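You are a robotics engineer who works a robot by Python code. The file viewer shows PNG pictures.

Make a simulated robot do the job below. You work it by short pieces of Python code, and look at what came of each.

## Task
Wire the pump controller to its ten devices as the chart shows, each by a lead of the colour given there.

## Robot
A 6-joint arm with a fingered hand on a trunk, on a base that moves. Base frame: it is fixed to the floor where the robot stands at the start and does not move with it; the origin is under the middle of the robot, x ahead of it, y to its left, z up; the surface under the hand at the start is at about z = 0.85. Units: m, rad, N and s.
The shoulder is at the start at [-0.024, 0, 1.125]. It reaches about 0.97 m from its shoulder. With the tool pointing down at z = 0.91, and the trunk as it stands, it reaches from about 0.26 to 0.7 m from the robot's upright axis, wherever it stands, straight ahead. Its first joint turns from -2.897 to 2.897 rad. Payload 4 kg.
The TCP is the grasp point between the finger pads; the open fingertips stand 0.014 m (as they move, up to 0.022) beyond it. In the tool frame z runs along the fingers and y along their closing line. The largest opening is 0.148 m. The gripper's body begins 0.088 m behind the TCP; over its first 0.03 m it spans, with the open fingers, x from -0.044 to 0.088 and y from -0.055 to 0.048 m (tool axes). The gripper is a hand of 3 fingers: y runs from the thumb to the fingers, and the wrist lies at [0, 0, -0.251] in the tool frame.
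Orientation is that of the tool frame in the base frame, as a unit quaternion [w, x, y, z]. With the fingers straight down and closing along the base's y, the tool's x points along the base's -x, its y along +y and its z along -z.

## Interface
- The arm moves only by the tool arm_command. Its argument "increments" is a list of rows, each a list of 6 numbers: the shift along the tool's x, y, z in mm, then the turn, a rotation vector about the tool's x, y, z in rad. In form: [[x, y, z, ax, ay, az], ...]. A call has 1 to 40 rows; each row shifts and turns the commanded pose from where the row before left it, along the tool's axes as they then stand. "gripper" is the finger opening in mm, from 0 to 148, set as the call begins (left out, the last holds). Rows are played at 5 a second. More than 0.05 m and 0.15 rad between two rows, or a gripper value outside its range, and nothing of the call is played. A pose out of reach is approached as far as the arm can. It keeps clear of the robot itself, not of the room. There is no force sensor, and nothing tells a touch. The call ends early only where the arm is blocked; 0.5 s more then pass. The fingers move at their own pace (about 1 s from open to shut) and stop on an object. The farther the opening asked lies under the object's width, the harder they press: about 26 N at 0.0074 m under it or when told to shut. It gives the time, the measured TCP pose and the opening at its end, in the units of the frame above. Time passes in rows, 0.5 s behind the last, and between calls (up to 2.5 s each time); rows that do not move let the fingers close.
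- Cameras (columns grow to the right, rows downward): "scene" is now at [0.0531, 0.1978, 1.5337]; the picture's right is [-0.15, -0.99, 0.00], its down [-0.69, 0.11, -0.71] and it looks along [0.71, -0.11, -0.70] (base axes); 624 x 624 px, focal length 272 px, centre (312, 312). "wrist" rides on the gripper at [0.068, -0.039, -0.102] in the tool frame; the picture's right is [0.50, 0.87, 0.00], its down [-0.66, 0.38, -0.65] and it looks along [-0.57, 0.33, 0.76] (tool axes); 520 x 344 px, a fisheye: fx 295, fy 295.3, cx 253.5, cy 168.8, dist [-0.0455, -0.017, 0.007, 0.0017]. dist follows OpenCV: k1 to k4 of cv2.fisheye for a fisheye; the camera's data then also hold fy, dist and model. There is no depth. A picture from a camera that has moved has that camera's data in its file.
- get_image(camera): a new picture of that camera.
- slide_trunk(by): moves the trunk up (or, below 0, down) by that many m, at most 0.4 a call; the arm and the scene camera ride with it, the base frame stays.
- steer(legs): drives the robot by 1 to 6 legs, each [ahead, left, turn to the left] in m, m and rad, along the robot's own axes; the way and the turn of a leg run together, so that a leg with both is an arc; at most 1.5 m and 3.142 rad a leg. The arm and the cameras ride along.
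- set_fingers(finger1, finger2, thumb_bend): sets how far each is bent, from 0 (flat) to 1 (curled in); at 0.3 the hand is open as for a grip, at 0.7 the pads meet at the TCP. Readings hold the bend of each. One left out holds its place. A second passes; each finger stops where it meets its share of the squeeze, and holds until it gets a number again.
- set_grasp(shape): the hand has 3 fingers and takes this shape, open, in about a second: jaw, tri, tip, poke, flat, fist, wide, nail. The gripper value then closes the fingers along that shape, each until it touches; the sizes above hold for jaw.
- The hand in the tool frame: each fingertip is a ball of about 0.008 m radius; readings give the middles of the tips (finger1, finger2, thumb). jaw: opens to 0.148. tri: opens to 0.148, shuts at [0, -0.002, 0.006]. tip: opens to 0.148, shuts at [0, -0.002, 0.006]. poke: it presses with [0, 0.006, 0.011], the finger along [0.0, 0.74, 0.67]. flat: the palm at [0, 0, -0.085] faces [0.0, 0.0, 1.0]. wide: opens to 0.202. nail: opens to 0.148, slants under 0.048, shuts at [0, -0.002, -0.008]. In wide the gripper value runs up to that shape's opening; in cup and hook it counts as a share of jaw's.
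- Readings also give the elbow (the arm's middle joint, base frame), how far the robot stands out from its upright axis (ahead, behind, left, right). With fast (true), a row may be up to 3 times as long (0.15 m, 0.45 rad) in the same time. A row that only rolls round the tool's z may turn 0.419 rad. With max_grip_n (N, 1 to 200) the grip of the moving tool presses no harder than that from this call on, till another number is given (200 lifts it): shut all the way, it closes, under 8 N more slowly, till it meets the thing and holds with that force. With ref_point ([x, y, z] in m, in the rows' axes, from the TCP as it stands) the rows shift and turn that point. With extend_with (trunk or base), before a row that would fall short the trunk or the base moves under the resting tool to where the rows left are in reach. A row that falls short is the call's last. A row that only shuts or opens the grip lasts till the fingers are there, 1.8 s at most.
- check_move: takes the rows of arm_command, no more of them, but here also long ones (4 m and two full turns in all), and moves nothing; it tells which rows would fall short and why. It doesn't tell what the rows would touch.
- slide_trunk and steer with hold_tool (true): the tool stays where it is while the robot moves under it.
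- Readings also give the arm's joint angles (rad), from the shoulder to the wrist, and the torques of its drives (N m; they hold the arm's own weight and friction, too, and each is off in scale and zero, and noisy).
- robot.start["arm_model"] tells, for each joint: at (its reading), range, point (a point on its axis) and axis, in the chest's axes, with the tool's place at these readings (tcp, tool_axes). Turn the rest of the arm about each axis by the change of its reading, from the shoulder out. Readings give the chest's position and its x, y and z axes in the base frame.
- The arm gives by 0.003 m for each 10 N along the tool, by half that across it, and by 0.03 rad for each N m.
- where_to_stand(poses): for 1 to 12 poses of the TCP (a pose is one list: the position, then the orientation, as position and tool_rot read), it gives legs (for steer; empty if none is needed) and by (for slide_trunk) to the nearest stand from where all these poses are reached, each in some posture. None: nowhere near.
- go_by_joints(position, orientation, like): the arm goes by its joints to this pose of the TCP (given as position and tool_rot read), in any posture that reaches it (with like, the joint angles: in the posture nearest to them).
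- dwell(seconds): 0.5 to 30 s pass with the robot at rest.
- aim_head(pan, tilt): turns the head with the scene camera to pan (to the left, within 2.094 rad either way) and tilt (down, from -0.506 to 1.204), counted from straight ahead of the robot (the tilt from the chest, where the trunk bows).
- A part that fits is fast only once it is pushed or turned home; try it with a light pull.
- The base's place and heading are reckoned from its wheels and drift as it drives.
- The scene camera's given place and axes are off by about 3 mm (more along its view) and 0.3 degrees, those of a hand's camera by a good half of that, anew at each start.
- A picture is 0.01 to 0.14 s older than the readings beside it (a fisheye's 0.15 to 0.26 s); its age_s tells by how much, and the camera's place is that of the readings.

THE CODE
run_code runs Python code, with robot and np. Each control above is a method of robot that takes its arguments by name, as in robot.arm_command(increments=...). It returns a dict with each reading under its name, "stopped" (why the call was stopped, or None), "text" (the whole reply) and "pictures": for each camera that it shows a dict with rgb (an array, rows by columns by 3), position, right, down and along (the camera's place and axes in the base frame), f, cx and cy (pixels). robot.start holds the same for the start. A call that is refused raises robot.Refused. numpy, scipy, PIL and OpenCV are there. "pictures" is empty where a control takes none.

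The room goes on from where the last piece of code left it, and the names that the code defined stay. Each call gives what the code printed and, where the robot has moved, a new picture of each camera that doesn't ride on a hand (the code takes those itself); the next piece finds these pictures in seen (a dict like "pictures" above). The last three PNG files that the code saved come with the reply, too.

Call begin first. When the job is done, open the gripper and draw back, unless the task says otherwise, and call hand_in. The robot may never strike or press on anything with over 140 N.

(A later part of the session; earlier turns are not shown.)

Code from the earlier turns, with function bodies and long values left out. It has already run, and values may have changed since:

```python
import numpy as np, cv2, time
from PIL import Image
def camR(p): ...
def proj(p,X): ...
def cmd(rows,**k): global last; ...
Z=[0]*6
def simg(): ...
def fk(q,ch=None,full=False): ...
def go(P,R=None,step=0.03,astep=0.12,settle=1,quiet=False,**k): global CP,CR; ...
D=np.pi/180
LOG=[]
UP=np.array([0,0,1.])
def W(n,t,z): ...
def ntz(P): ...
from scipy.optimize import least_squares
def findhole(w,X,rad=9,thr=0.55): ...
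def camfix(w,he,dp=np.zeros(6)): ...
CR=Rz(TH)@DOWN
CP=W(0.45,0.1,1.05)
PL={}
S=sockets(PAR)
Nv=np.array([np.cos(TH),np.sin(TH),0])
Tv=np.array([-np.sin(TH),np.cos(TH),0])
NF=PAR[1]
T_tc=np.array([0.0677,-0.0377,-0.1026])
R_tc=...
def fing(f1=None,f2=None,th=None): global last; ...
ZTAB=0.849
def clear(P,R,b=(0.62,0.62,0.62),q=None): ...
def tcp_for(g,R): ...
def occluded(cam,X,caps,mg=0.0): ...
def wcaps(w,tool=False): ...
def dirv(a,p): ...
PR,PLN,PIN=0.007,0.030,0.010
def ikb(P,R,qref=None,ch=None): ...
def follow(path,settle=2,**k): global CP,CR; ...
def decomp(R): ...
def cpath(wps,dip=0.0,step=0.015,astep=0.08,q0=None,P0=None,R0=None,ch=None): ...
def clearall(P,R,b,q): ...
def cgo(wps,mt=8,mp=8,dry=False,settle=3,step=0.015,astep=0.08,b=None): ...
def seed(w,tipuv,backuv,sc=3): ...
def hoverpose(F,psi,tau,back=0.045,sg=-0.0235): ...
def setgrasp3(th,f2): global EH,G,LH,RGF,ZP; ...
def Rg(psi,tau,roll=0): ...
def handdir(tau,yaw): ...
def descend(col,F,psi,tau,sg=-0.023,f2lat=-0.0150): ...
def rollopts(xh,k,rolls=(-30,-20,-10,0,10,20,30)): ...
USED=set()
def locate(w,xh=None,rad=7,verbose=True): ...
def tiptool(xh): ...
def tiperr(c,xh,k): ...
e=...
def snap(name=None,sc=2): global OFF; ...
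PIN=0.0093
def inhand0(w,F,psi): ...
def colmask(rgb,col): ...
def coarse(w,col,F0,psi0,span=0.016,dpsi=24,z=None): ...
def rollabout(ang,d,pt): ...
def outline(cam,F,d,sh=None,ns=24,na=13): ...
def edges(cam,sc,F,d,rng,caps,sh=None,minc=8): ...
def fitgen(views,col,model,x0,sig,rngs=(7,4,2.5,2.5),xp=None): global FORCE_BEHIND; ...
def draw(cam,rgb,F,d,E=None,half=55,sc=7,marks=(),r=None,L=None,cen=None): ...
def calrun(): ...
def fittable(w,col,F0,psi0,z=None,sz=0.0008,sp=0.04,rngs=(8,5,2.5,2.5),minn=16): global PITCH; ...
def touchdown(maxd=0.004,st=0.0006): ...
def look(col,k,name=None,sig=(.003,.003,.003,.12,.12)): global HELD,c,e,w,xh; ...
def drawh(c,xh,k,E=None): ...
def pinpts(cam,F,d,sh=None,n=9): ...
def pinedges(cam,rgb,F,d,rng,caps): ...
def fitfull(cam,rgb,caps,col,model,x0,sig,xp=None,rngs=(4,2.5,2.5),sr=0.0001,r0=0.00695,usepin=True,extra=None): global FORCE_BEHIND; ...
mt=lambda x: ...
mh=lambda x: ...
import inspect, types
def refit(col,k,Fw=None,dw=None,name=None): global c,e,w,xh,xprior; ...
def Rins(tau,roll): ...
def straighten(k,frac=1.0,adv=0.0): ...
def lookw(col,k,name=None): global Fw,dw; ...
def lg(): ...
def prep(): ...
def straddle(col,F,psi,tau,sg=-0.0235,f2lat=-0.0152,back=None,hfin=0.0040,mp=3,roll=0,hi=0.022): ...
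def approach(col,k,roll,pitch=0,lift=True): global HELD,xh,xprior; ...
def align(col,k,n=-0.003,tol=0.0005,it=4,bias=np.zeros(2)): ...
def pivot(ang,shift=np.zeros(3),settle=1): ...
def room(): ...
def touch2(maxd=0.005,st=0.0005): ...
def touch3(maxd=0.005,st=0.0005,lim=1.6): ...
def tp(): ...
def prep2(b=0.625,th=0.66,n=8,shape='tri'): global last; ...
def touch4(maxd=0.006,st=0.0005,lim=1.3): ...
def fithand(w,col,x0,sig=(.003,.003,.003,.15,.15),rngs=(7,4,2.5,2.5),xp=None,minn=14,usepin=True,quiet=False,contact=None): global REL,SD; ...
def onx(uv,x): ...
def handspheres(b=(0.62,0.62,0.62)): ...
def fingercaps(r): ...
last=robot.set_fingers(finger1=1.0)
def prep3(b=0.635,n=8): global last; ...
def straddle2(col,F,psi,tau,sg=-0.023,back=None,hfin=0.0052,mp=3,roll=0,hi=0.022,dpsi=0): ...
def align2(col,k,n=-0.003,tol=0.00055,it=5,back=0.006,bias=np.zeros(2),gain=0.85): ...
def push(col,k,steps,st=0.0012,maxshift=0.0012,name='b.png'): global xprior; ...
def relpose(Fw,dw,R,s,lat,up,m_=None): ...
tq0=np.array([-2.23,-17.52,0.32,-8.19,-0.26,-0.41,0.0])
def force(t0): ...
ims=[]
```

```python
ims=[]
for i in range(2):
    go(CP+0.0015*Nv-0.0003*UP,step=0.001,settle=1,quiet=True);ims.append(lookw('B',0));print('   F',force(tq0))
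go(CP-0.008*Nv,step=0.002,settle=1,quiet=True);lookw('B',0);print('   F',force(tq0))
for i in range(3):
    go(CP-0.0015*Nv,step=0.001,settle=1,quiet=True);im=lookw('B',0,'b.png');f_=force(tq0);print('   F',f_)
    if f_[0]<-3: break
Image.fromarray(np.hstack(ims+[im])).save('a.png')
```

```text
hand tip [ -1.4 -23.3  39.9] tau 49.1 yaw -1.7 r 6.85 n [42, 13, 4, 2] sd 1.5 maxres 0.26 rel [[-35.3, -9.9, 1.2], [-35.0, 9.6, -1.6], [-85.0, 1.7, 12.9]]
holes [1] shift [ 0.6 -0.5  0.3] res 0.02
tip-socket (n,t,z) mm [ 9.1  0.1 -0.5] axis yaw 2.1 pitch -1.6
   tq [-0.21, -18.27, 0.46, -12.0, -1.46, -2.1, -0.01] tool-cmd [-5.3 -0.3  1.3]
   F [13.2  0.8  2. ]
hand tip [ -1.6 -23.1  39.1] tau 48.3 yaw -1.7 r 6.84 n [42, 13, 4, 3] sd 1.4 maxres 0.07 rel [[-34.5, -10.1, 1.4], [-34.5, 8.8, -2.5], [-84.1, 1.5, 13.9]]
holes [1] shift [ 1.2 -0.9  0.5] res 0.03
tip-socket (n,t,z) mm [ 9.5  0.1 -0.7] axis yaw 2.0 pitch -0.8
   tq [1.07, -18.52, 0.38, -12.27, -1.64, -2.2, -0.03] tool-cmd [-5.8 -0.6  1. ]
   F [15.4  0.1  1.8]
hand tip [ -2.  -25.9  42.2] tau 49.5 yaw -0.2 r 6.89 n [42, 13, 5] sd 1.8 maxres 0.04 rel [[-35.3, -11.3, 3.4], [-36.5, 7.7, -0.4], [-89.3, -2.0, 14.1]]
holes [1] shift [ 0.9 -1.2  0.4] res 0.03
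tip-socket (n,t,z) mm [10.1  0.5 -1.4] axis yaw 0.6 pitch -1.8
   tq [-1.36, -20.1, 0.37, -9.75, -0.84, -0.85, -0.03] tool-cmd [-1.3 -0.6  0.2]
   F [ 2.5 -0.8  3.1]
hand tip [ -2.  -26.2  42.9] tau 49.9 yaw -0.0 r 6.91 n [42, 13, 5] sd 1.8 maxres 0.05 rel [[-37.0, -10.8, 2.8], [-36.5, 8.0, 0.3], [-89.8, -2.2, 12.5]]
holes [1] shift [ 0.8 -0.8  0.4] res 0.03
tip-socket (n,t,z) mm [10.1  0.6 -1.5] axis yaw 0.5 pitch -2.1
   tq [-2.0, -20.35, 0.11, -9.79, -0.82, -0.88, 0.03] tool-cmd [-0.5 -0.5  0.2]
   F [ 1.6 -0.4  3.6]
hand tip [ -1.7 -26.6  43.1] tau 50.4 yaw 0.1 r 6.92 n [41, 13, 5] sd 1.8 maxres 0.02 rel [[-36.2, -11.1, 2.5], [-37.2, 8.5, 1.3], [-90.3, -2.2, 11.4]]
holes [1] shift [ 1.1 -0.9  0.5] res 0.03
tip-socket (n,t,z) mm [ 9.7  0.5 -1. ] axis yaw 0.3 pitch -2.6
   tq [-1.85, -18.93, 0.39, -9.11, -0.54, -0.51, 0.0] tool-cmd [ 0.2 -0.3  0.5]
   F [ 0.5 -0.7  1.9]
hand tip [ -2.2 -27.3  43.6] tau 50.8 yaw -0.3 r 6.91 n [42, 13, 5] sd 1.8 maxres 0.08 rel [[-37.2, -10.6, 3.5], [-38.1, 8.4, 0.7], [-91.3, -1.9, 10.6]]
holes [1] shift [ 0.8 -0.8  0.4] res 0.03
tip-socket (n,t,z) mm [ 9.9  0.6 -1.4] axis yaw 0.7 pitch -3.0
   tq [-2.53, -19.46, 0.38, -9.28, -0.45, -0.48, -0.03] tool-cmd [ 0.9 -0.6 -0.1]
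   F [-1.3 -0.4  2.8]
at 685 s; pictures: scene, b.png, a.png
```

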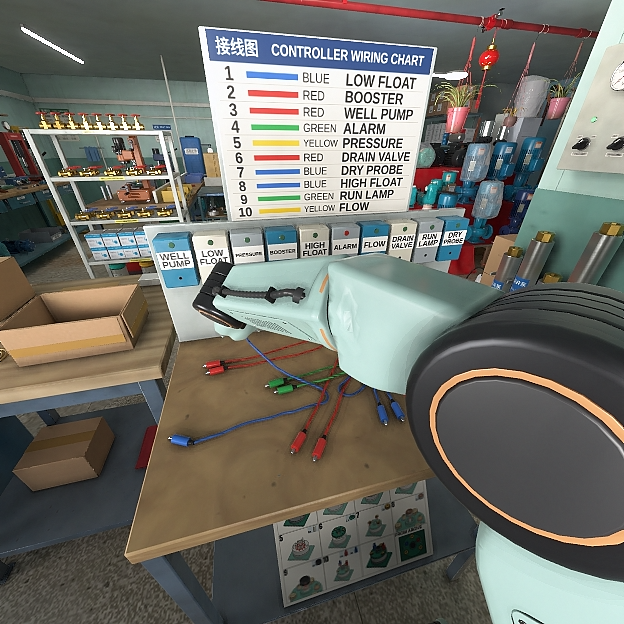

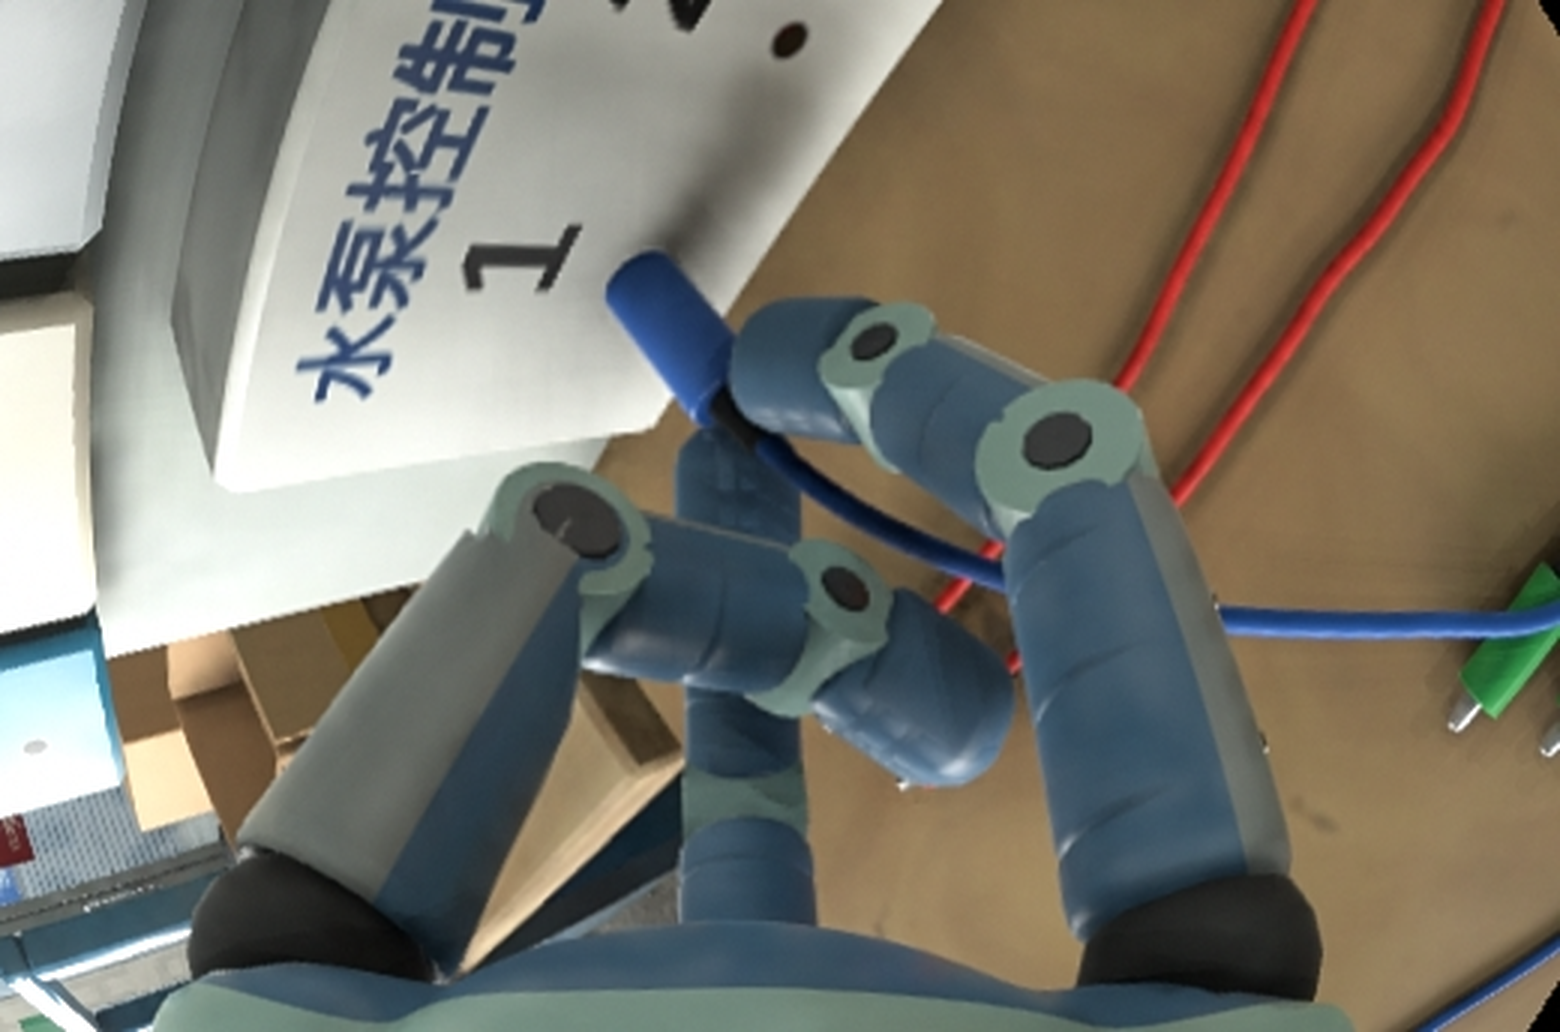

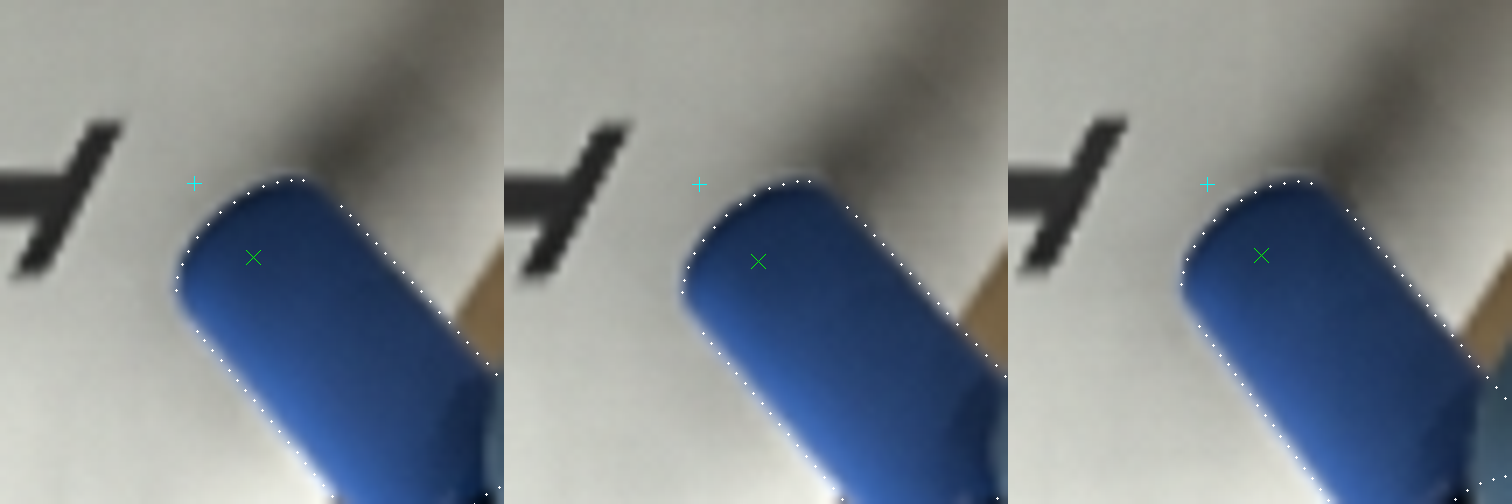

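```python
fing(0.61,0.61,None);cmd([Z]);USED.add(0)
go(CP+0.035*UP-0.008*Nv,step=0.008,settle=2,quiet=True)
w=snap('a.png',2)
cgo([(W(0.58,0.22,1.03),CR)],mt=5,mp=5);w=snap('b.png',3)
```

```text
bend [0.61, 0.61, 0.99] gap 0.0367 tips [[21.0, 12.2, 5.6], [-20.6, 12.1, 6.9], [-0.5, 28.0, -38.4]] 
cgo True 10 rows dip 0 err 0.0000 jump 0.04 table 110.3 tip panel 56.0 tip j6 0.66..0.67 qend [-0.47 -0.2   0.    1.76 -0.71  0.67 -2.32]
at ntz [0.579  0.2209 1.0315] err [-1.2  0.7  1.5] [-2.5  3.1  6.4] j [-0.475, -0.199, 0.0, 1.763, -0.698, 0.674, -2.332]
at 691 s; pictures: scene, a.png, b.png
```

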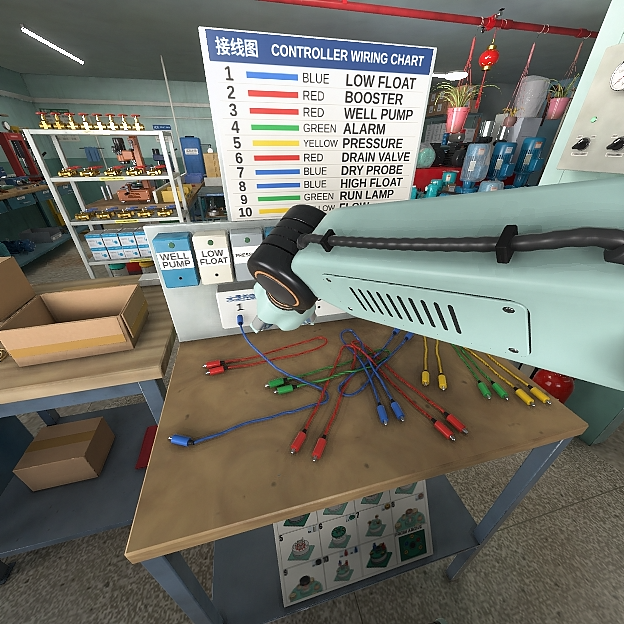

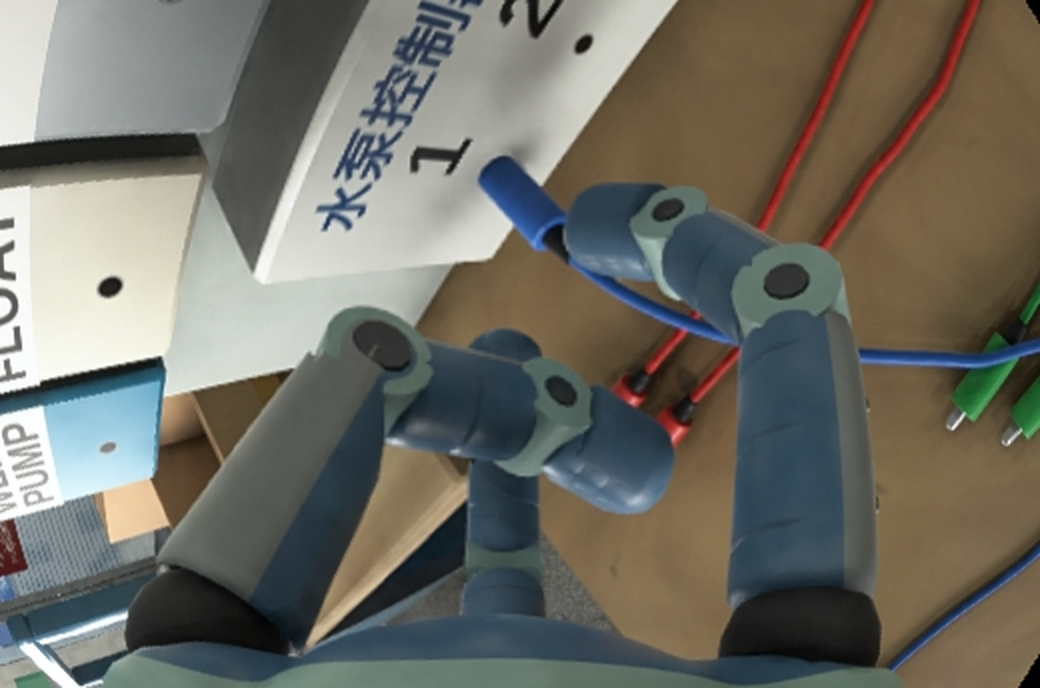

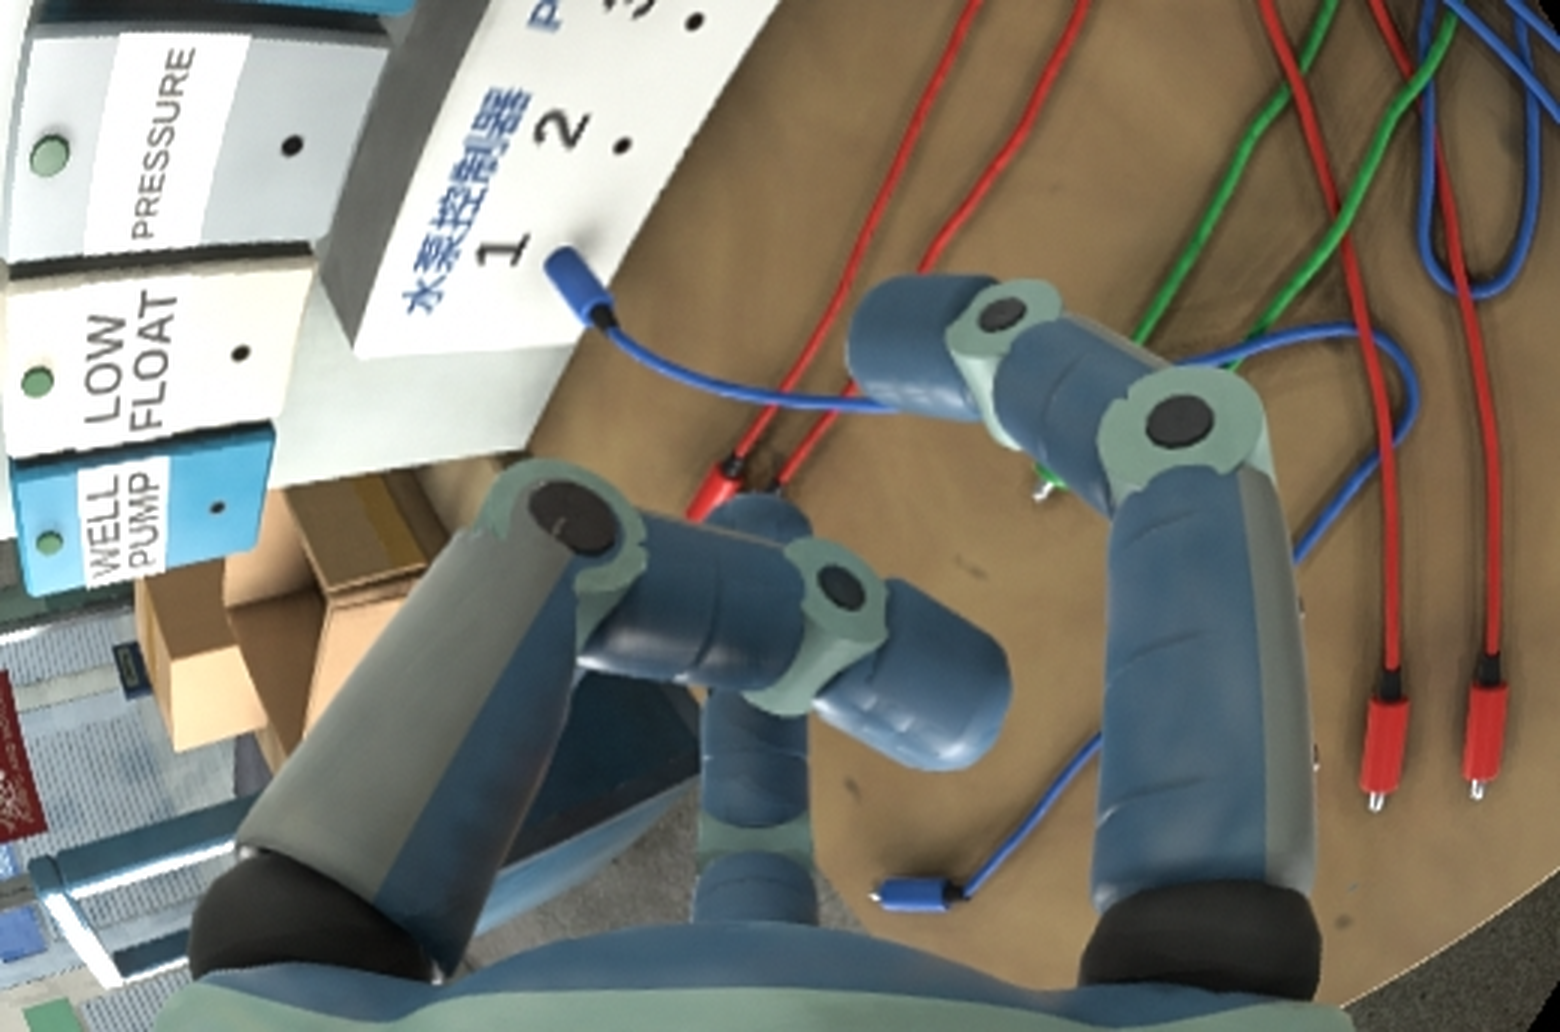

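```python
print(len(LOG))
for i,w_ in enumerate(LOG):
    v=S-w_['position'];dist=np.linalg.norm(v,axis=1);uv=proj(w_,S);ok=(v@camR(w_)[:,2]>0.03)&(uv[:,0]>5)&(uv[:,0]<515)&(uv[:,1]>5)&(uv[:,1]<339)&(v@Nv/dist>0.55)&(dist<0.35)
    if ok.sum()>=6: print(i,ok.sum(),np.round(ntz(w_['position']),3),np.round(ntz(camR(w_)[:,2]),2),w_['r']['robot x, y, heading'] if 'r' in w_ else None)
```

```text
294
2 9 [0.515 0.308 1.043] [ 0.94  0.16 -0.3 ] [0.0011, -0.0013, -0.001]
3 14 [0.512 0.18  1.043] [ 0.94  0.16 -0.3 ] [0.0011, -0.0013, -0.001]
4 15 [0.511 0.049 1.044] [ 0.94  0.16 -0.29] [0.0011, -0.0013, -0.001]
5 13 [ 0.511 -0.082  1.045] [ 0.94  0.16 -0.3 ] [0.0011, -0.0013, -0.001]
6 9 [ 0.51  -0.211  1.044] [ 0.94  0.16 -0.3 ] [0.0011, -0.0013, -0.001]
7 10 [ 0.518 -0.106  1.143] [ 0.82 -0.36 -0.45] [0.0011, -0.0013, -0.001]
8 13 [0.519 0.024 1.141] [ 0.82 -0.36 -0.44] [0.0011, -0.0013, -0.001]
9 12 [0.52  0.155 1.143] [ 0.82 -0.36 -0.44] [0.0011, -0.0013, -0.001]
10 11 [0.521 0.264 1.145] [ 0.82 -0.36 -0.44] [0.0011, -0.0013, -0.001]
11 6 [0.48  0.361 1.144] [ 0.82 -0.36 -0.44] [0.0011, -0.0013, -0.001]
12 7 [0.48  0.325 1.144] [ 0.82 -0.36 -0.45] [0.02, 0.0865, 0.201]
13 13 [0.52  0.148 1.144] [ 0.82 -0.36 -0.45] [0.02, 0.0865, 0.201]
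14 12 [ 0.521 -0.034  1.142] [ 0.82 -0.36 -0.45] [0.02, 0.0865, 0.201]
15 12 [ 0.508 -0.038  1.075] [ 0.9   0.32 -0.3 ] [0.02, 0.0865, 0.201]
16 11 [0.509 0.139 1.075] [ 0.94 -0.32 -0.05] [0.02, 0.0865, 0.201]
17 7 [0.552 0.228 1.125] [ 0.58 -0.65 -0.48] [0.02, 0.0865, 0.201]
45 6 [0.594 0.399 1.008] [ 0.48 -0.75 -0.45] [0.02, 0.0865, 0.201]
293 6 [0.529 0.153 1.128] [ 0.33  0.57 -0.75] [0.02, 0.0865, 0.201]
at 691 s; pictures: none, as the robot has not moved
```

```python
import cv2
def pnp_holes(w,rad=9):
    c=w
    for it in range(2):
        caps=wcaps(w) if 'fingertips' in w['r'] else [];occ=occluded(w,S,caps,0.003);ob=[]
        for k in range(20):
            v=S[k]-c['position'];dist=np.linalg.norm(v)
            if occ[k] or dist>0.36 or v@camR(c)[:,2]<0.03 or v@Nv/dist<0.4: continue
            b=findhole(c,S[k],rad if it==0 else 3)
            if b: ob.append((k,b[1]))
        ks=[o[0] for o in ob];uv=np.array([o[1] for o in ob])
        so=least_squares(lambda x:np.r_[x[:3]/0.004,x[3:]/0.006,((proj(camfix(w,np.zeros(6),x),S[ks])-uv)/0.15).ravel()],np.zeros(6),loss='soft_l1',x_scale=0.001)
        c=camfix(w,np.zeros(6),so.x)
    return c,ks,np.abs(so.fun[6:]*0.15).max()
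T0,Z0,RES=0.465,1.15,0.0004
tt=T0-np.arange(int(0.775/RES))*RES;zz=Z0-np.arange(int(0.252/RES))*RES
GX=NF*Nv+tt[None,:,None]*Tv+zz[:,None,None]*UP
stack=[];FR={}
for i in range(2,17):
    w_=LOG[i]
    if 'P' not in w_: w_['R']=camR(w_)@R_tc.T;w_['P']=w_['position']-w_['R']@T_tc
    c_,ks,er=pnp_holes(w_);FR[i]=c_;print(i,len(ks),round(er,2),np.round(ntz(c_['position']-w_['position'])*1000,1))
    uv=proj(c_,GX).astype(np.float32);g=cv2.remap(w_['rgb'].astype(np.float32),uv[...,0],uv[...,1],cv2.INTER_CUBIC)
    sub=GX[::8,::8].reshape(-1,3);occ=occluded(w_,sub,wcaps(w_)+[(w_['P']+w_['R']@np.array([0,0,-0.13]),w_['P']+w_['R']@np.array([0,0,-0.125]),0.05)],0.006).reshape(GX[::8,::8].shape[:2])
    occ=cv2.resize(occ.astype(np.uint8),(len(tt),len(zz)),interpolation=cv2.INTER_NEAREST)>0
    v=GX-c_['position'];dist=np.linalg.norm(v,axis=-1)
    ok=~occ&(uv[...,0]>4)&(uv[...,0]<515)&(uv[...,1]>4)&(uv[...,1]<339)&(dist<0.285)
    g[~ok]=np.nan;stack.append(g)
import warnings
with warnings.catch_warnings():
    warnings.simplefilter('ignore');TEXC=np.nanmedian(np.array(stack),0)
print(np.isnan(TEXC).mean());del stack
Image.fromarray(np.nan_to_num(TEXC).clip(0,255).astype(np.uint8)).save('a.png')
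```

```text
2 7 0.06 [-1.   1.   0.9]
3 9 0.21 [-1.8  0.8  2.7]
4 8 0.1 [-1.9  0.6  1. ]
5 6 0.06 [-2.2  1.1  2. ]
6 6 0.16 [-1.7  0.8  1.4]
7 7 0.09 [-0.2  1.3  1.7]
8 11 0.12 [0.9 0.8 0.9]
9 9 0.1 [0.4 0.9 1.5]
10 9 0.08 [0.2 0.6 0.2]
11 5 0.05 [0.5 1.  2. ]
12 7 0.06 [0.3 1.  1.8]
13 9 0.09 [0.3 1.3 1.2]
14 9 0.1 [0.3 0.2 1.6]
15 11 0.16 [-2.   1.3  1.4]
16 10 0.09 [0.1 0.9 0.7]
0.1349198154567282
at 691 s; pictures: a.png
```

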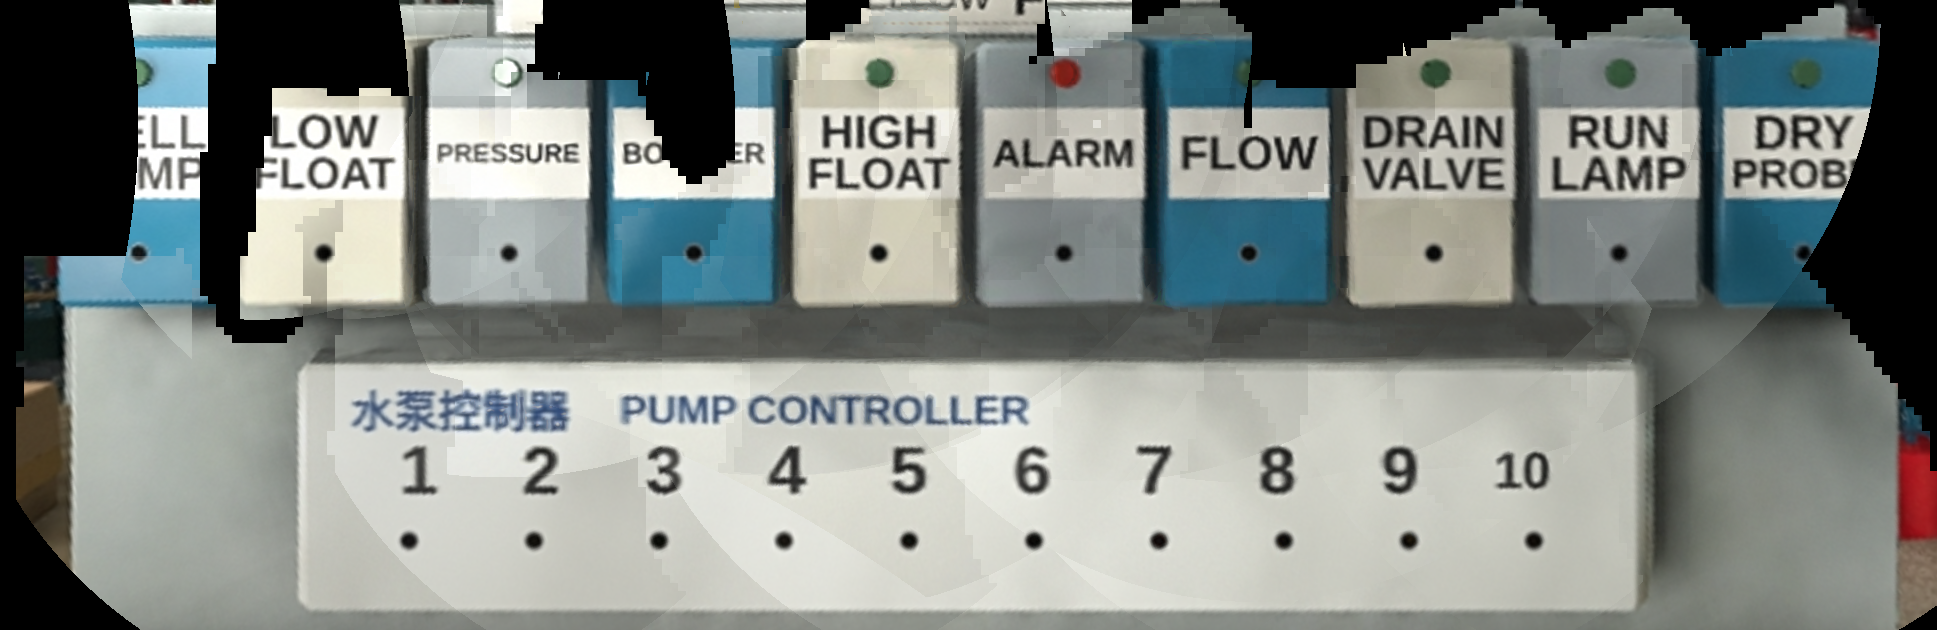

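```python
stack=[]
for i,c_ in FR.items():
    w_=LOG[i];uv=proj(c_,GX).astype(np.float32);g=cv2.remap(w_['rgb'].astype(np.float32),uv[...,0],uv[...,1],cv2.INTER_CUBIC)
    sub=GX[::8,::8].reshape(-1,3);occ=occluded(w_,sub,wcaps(w_)+[(w_['P']+w_['R']@np.array([0,0,-0.13]),w_['P']+w_['R']@np.array([0,0,-0.125]),0.05)],0.003).reshape(GX[::8,::8].shape[:2])
    occ=cv2.resize(occ.astype(np.uint8),(len(tt),len(zz)),interpolation=cv2.INTER_NEAREST)>0
    dist=np.linalg.norm(GX-c_['position'],axis=-1);ok=~occ&(uv[...,0]>4)&(uv[...,0]<515)&(uv[...,1]>4)&(uv[...,1]<339)&(dist<0.36)
    g[~ok]=np.nan;stack.append(g)
with warnings.catch_warnings():
    warnings.simplefilter('ignore');T2=np.nanmedian(np.array(stack),0)
del stack;TEXC=np.where(np.isnan(TEXC),T2,TEXC);TEX=np.nan_to_num(TEXC[...,:2].mean(2),nan=128).astype(np.float32);TNAN=np.isnan(TEXC[...,0])
PAT=[]  # (col,row,halfw,halfh,group)
for x in(416,540,664,786,908,1031,1153,1276,1399,1521): PAT.append((x,472,32 if x>1500 else 26,30,'c'))
for x in list(range(372,560,44))+list(range(645,1020,45)): PAT.append((x,412,26,24,'c'))
for j in range(10):
    xc=int(round((T0-S[10+j]@Tv)/RES))
    two=j in(0,1,4,7,8,9)
    for dx in(-36,0,36):
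        for y in((133,174) if two else (154,)): PAT.append((xc+dx,y,24,21,'d'))
PAT=[p for p in PAT if not TNAN[p[1]-p[3]:p[1]+p[3]+1,p[0]-p[2]:p[0]+p[2]+1].any()];print(len(PAT))
DOFF={'c':0.0,'d':0.0}
def planept(x,y,g): return (NF-DOFF[g])*Nv+(T0-np.asarray(x)[...,None]*RES)*Tv+(Z0-np.asarray(y)[...,None]*RES)*UP
def patches(c,caps,mg=14,minc=0.8):
    g=c['rgb'][...,:2].astype(np.float32).mean(2);ob=[]
    C=np.array([planept(p[0],p[1],p[4]) for p in PAT]);v=C-c['position'];dist=np.linalg.norm(v,axis=1);uv=proj(c,C)
    cand=(dist<0.26)&(v@Nv/dist>0.2)&(v@camR(c)[:,2]>0.01)&(uv[:,0]>6)&(uv[:,0]<514)&(uv[:,1]>6)&(uv[:,1]<338)
    for i in np.nonzero(cand)[0]:
        x,y,hw,hh,gr=PAT[i];cs=planept(np.array([x-hw,x+hw,x-hw,x+hw,x]),np.array([y-hh,y-hh,y+hh,y+hh,y]),gr);u_=proj(c,cs)
        if u_.min()<2 or u_[:,0].max()>517 or u_[:,1].max()>341 or occluded(c,cs,caps,0.001).any(): continue
        xx,yy=np.meshgrid(np.arange(x-hw-mg,x+hw+mg+1),np.arange(y-hh-mg,y+hh+mg+1));u_=proj(c,planept(xx,yy,gr)).astype(np.float32)
        im=cv2.GaussianBlur(cv2.remap(g,u_[...,0],u_[...,1],cv2.INTER_CUBIC,borderMode=cv2.BORDER_REPLICATE),(0,0),1.2)
        r_=cv2.matchTemplate(im,TEX[y-hh:y+hh+1,x-hw:x+hw+1],cv2.TM_CCOEFF_NORMED);j,k=np.unravel_index(r_.argmax(),r_.shape)
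        if r_[j,k]<minc or j in(0,2*mg) or k in(0,2*mg): continue
        A=np.array([[1,a,b,a*a,b*b,a*b] for b in(-1,0,1) for a in(-1,0,1)],float);q=np.linalg.lstsq(A,r_[j-1:j+2,k-1:k+2].ravel(),rcond=None)[0]
        dd=np.linalg.solve([[2*q[3],q[5]],[q[5],2*q[4]]],-q[1:3])
        if np.abs(dd).max()>1.5: continue
        ob.append((i,proj(c,planept(x+k-mg+dd[0],y+j-mg+dd[1],gr)),r_[j,k]))
    return ob
def locate2(w,xh=None,rad=7,verbose=True,full=False):
    caps=wcaps(w)+[(w['P']+w['R']@np.array([0,0,-0.13]),w['P']+w['R']@np.array([0,0,-0.125]),0.047)]
    if xh is not None:
        d=handdir(xh[3],xh[4]);F=xh[:3];T=lambda v:w['P']+w['R']@v
        caps=caps+[(T(F-0.004*d),T(F-0.04*d),0.007),(T(F),T(F+(PIN-0.0026)*d),0.0030)]
    caps2=caps+[(S[k]-0.005*Nv,S[k]-0.04*Nv,0.007) for k in USED]
    c=w;x=np.zeros(6)
    for it in range(2):
        po=patches(c,caps2,mg=16 if it==0 else 5);occ=occluded(c,S,caps2,0.003);ho=[]
        for k in range(20):
            v=S[k]-c['position'];dist=np.linalg.norm(v)
            if occ[k] or k in USED or dist>0.26 or v@camR(c)[:,2]<0.02 or v@Nv/dist<0.2: continue
            b=findhole(c,S[k],rad if it==0 else 2.5)
            if b: ho.append((k,b[1]))
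        if not po and not ho:
            print('no landmarks');return w,[]
        X=np.array([planept(*PAT[o[0]][:2],PAT[o[0]][4]) for o in po]+[S[o[0]] for o in ho]);uv=np.array([o[1] for o in po+ho])
        sg=np.array([0.3*max(1,0.15/np.linalg.norm(p-w['position'])) for p in X[:len(po)]]+[0.2]*len(ho))[:,None]
        so=least_squares(lambda x:np.r_[x[:3]/0.0015,x[3:]/0.003,((proj(camfix(w,np.zeros(6),x),X)-uv)/sg).ravel()],x,loss='soft_l1' if it==0 else 'cauchy',x_scale=0.001);x=so.x
        c=camfix(w,np.zeros(6),x)
    c['R']=camR(c)@R_tc.T;c['P']=c['position']-c['R']@T_tc;rs=np.linalg.norm(proj(c,X)-uv,axis=1);ks=[o[0] for o in ho]
    if verbose: print('marks',len(po),'holes',ks,'shift',np.round(ntz(c['P']-w['P'])*1000,1),'res med %.2f'%np.median(rs),'holes',np.round(rs[len(po):],2))
    return (c,po,ho) if full else (c,ks)
U0=set(USED);USED.clear()
idx=[i for i,w_ in enumerate(LOG) if 637<w_['r']['time_s']<660]
for i in idx:
    w_=LOG[i];c_,ks=locate2(w_,np.array([-0.001,-0.006,0.025,40*D,0]));print('      ',i,np.round(ntz(c_['P']-w_['CP'])*1000,1))
USED.update(U0)
```

```text
68
marks 4 holes [0] shift [ 0.4 -0.8  1.6] res med 0.05 holes [0.05]
       250 [-1.1  0.1  2.3]
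marks 4 holes [0] shift [ 0.6 -0.4  0.3] res med 0.08 holes [0.08]
       251 [-1.8  1.   0.9]
marks 4 holes [1] shift [ 0.2 -1.1  1.1] res med 0.10 holes [0.11]
       252 [-0.8 -0.8  1.9]
marks 4 holes [0, 1] shift [ 0.8 -1.1  1.3] res med 0.14 holes [0.19 0.11]
       253 [-0.6  0.3  1.9]
marks 4 holes [1] shift [-0.  -0.8  0.7] res med 0.09 holes [0.11]
       254 [-0.6 -0.   2.2]
marks 4 holes [0, 1] shift [ 0.6 -0.7  1. ] res med 0.10 holes [0.17 0.09]
       255 [-0.7 -0.2  1.2]
marks 4 holes [1] shift [ 0.6 -0.5  1.3] res med 0.07 holes [0.07]
       256 [-0.8 -0.6  2.3]
marks 4 holes [1] shift [ 0.6 -0.5  1.3] res med 0.07 holes [0.07]
       257 [-0.8 -0.6  2.3]
marks 4 holes [1] shift [ 0.6 -0.7  0.9] res med 0.06 holes [0.08]
       258 [-0.6 -1.3  2.1]
marks 4 holes [1] shift [ 0.2 -1.5  1.2] res med 0.08 holes [0.06]
       259 [-0.8 -0.6  2.1]
marks 4 holes [1] shift [ 0.1 -0.7  0.9] res med 0.09 holes [0.07]
       260 [-1.4 -0.8  2.2]
marks 4 holes [1] shift [ 0.3 -0.9  1.2] res med 0.11 holes [0.08]
       261 [-1.7 -0.3  2.7]
marks 4 holes [1] shift [-0.1 -1.4  0.7] res med 0.16 holes [0.09]
       262 [-1.8 -0.7  2.3]
marks 4 holes [1] shift [ 0.7 -1.4  1.7] res med 0.12 holes [0.07]
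       263 [-2.  -0.7  3.1]
marks 4 holes [1] shift [ 0.4 -0.8  1.2] res med 0.12 holes [0.06]
       264 [-2.4 -0.3  2.6]
marks 4 holes [1, 11] shift [ 0.7 -0.8  1.2] res med 0.12 holes [0.09 0.03]
       265 [-2.3 -0.2  2.8]
marks 4 holes [1] shift [ 0.1 -0.4  1.8] res med 0.10 holes [0.06]
       266 [-2.5 -0.1  3.2]
marks 4 holes [1] shift [ 0.7 -1.3  1.5] res med 0.10 holes [0.06]
       267 [-2.4  0.   2.8]
marks 4 holes [1] shift [ 0.3 -0.7  1.9] res med 0.10 holes [0.08]
       268 [-2.5  0.3  3.5]
marks 4 holes [1] shift [ 0.1 -0.9  1. ] res med 0.10 holes [0.06]
       269 [-2.7 -0.4  3.2]
marks 4 holes [1] shift [ 0.  -0.9  0.9] res med 0.10 holes [0.07]
       270 [-2.2 -0.2  3. ]
at 691 s; pictures: none, as the robot has not moved
```

```python
locate=locate2
from PIL import ImageDraw
def ortho(cam,z=None,res=0.0005,nr=(0.32,0.79),tr=(0.48,-0.32)):
    z=ZTAB+0.005 if z is None else z
    ns=np.arange(nr[1],nr[0],-res);ts=np.arange(tr[0],tr[1],-res);X=ns[:,None,None]*Nv+ts[None,:,None]*Tv+z*UP
    uv=proj(cam,X).astype(np.float32);im=Image.fromarray(cv2.remap(cam['rgb'],uv[...,0],uv[...,1],cv2.INTER_CUBIC));d=ImageDraw.Draw(im)
    for n in np.arange(0.35,0.79,0.05):
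        y=(nr[1]-n)/res;d.text((2,y-5),'%.2f'%n,fill=(255,255,255))
        for t in np.arange(-0.3,0.46,0.05):
            x=(tr[0]-t)/res;d.line([x-3,y,x+3,y],fill=(255,255,255));d.line([x,y-3,x,y+3],fill=(255,255,255))
    for t in np.arange(-0.3,0.46,0.05): d.text(((tr[0]-t)/res-10,len(ns)-12),'%.2f'%t,fill=(255,255,255))
    return im
def opix(x,y,res=0.0005): return W(0.79-y*res,0.48-x*res,ZTAB+PR)
def oseed(front,back):
    a,b=opix(*front),opix(*back);d=(a-b)/np.linalg.norm(a-b);return (a+b)/2+0.015*d,np.arctan2(d[1],d[0])
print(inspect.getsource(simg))
sc_=simg();ortho(sc_).save('a.png')
_clear=globals().get('_clear',clear)
def clear(P,R,b=(0.62,0.62,0.62),q=None):
    c=_clear(P,R,b,q);p=c[2:]
    if USED:
        sp=handspheres(b);C=np.array([P+R@s_[0] for s_ in sp]);r=np.array([s_[1] for s_ in sp])
        for k in USED:
            for a in(0.01,0.025,0.04):
                d=np.linalg.norm(C-(S[k]-a*Nv),axis=1)-r-0.007;i=d.argmin();p=min(p,(round(d[i]*1000,1),sp[i][2]+'-plug%d'%k))
    return c[0],c[1],p[0],p[1]
for k,v in PL.items():
    C=W(v[0],v[1],ZTAB+PR);ps=v[2]*D
    o=[]
    for tau in(38,):
        R=Rg(ps,tau*D);P=tcp_for(C-0.008*dirv(ps,0)+0.004*UP,R);q,er=ikb(P,R);cl=clear(P,R,(0.63,0.63,1),q)
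        o.append('q %s e%.3f panel %s %s'%(np.round(q,2),er,cl[2],cl[3]))
    print(k,v,o)
```

```text
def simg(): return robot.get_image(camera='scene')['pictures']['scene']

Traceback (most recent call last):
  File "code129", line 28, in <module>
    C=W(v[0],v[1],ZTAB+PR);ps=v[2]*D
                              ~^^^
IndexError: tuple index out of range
at 691 s; pictures: a.png
```

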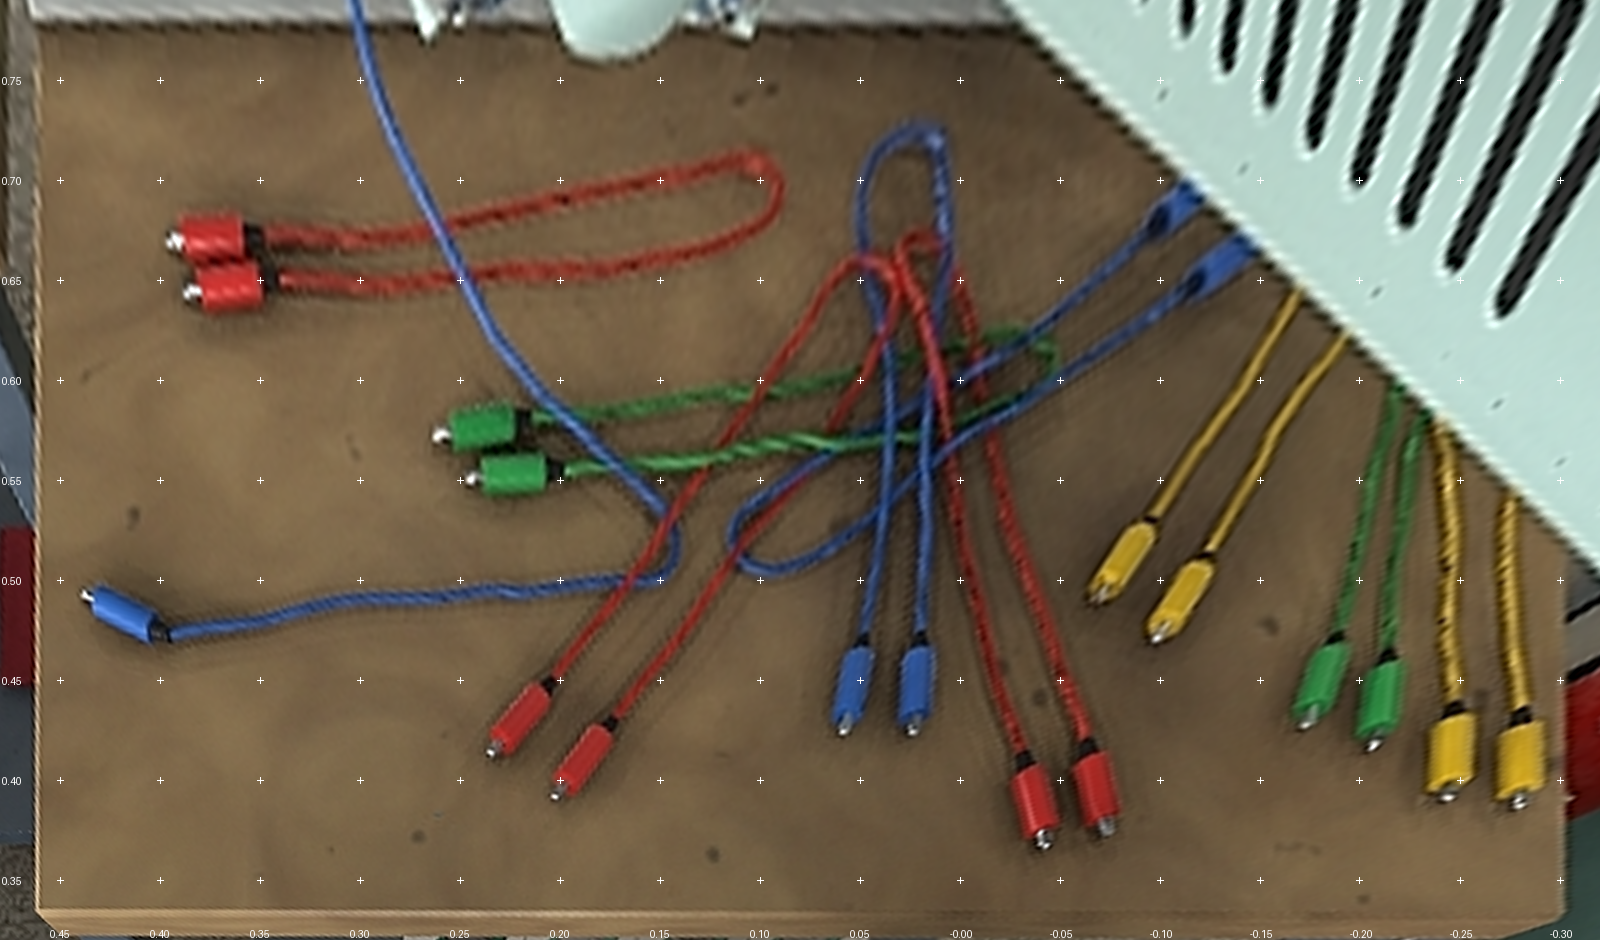

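```python
import inspect
sc_=simg();ortho(sc_).save('a.png');Image.fromarray(sc_['rgb']).resize((1248,1248),Image.LANCZOS).save('b.png')
print(last['text'])
```

```text
time_s: 691.0
position: [0.5234, 0.3318, 1.0315]
tool_rot: [-0.314, 0.71, -0.576, 0.256]
finger_gap: 0.0367
shape: fingers
bend: [0.61, 0.61, 1.0]
fingertips: [[0.021, 0.0122, 0.0056], [-0.0206, 0.0121, 0.0069], [-0.0001, 0.0293, -0.038]]
joint angles: [-0.475, -0.199, 0.0, 1.763, -0.698, 0.674, -2.332]
joint torques: [-1.47, -9.93, 0.38, -8.32, -0.27, -0.5, -0.02]
elbow: [0.0712, 0.0779, 1.2351]
joints allow a turn about the tool's z of: [5.236, -0.698]
trunk travel left (down, up): [-0.015, 0.302]
robot x, y, heading: [0.02, 0.0865, 0.201]
stands out: [0.548, 0.31, 0.354, 0.26]
chest position: [-0.0193, 0.0769, 0.8706]
chest axes: [[0.9508, 0.1921, -0.2431], [-0.198, 0.9802, 0.0], [0.2382, 0.0481, 0.97]]
head pan, tilt: [-0.248, 0.55]
at 691 s; pictures: a.png, b.png
```

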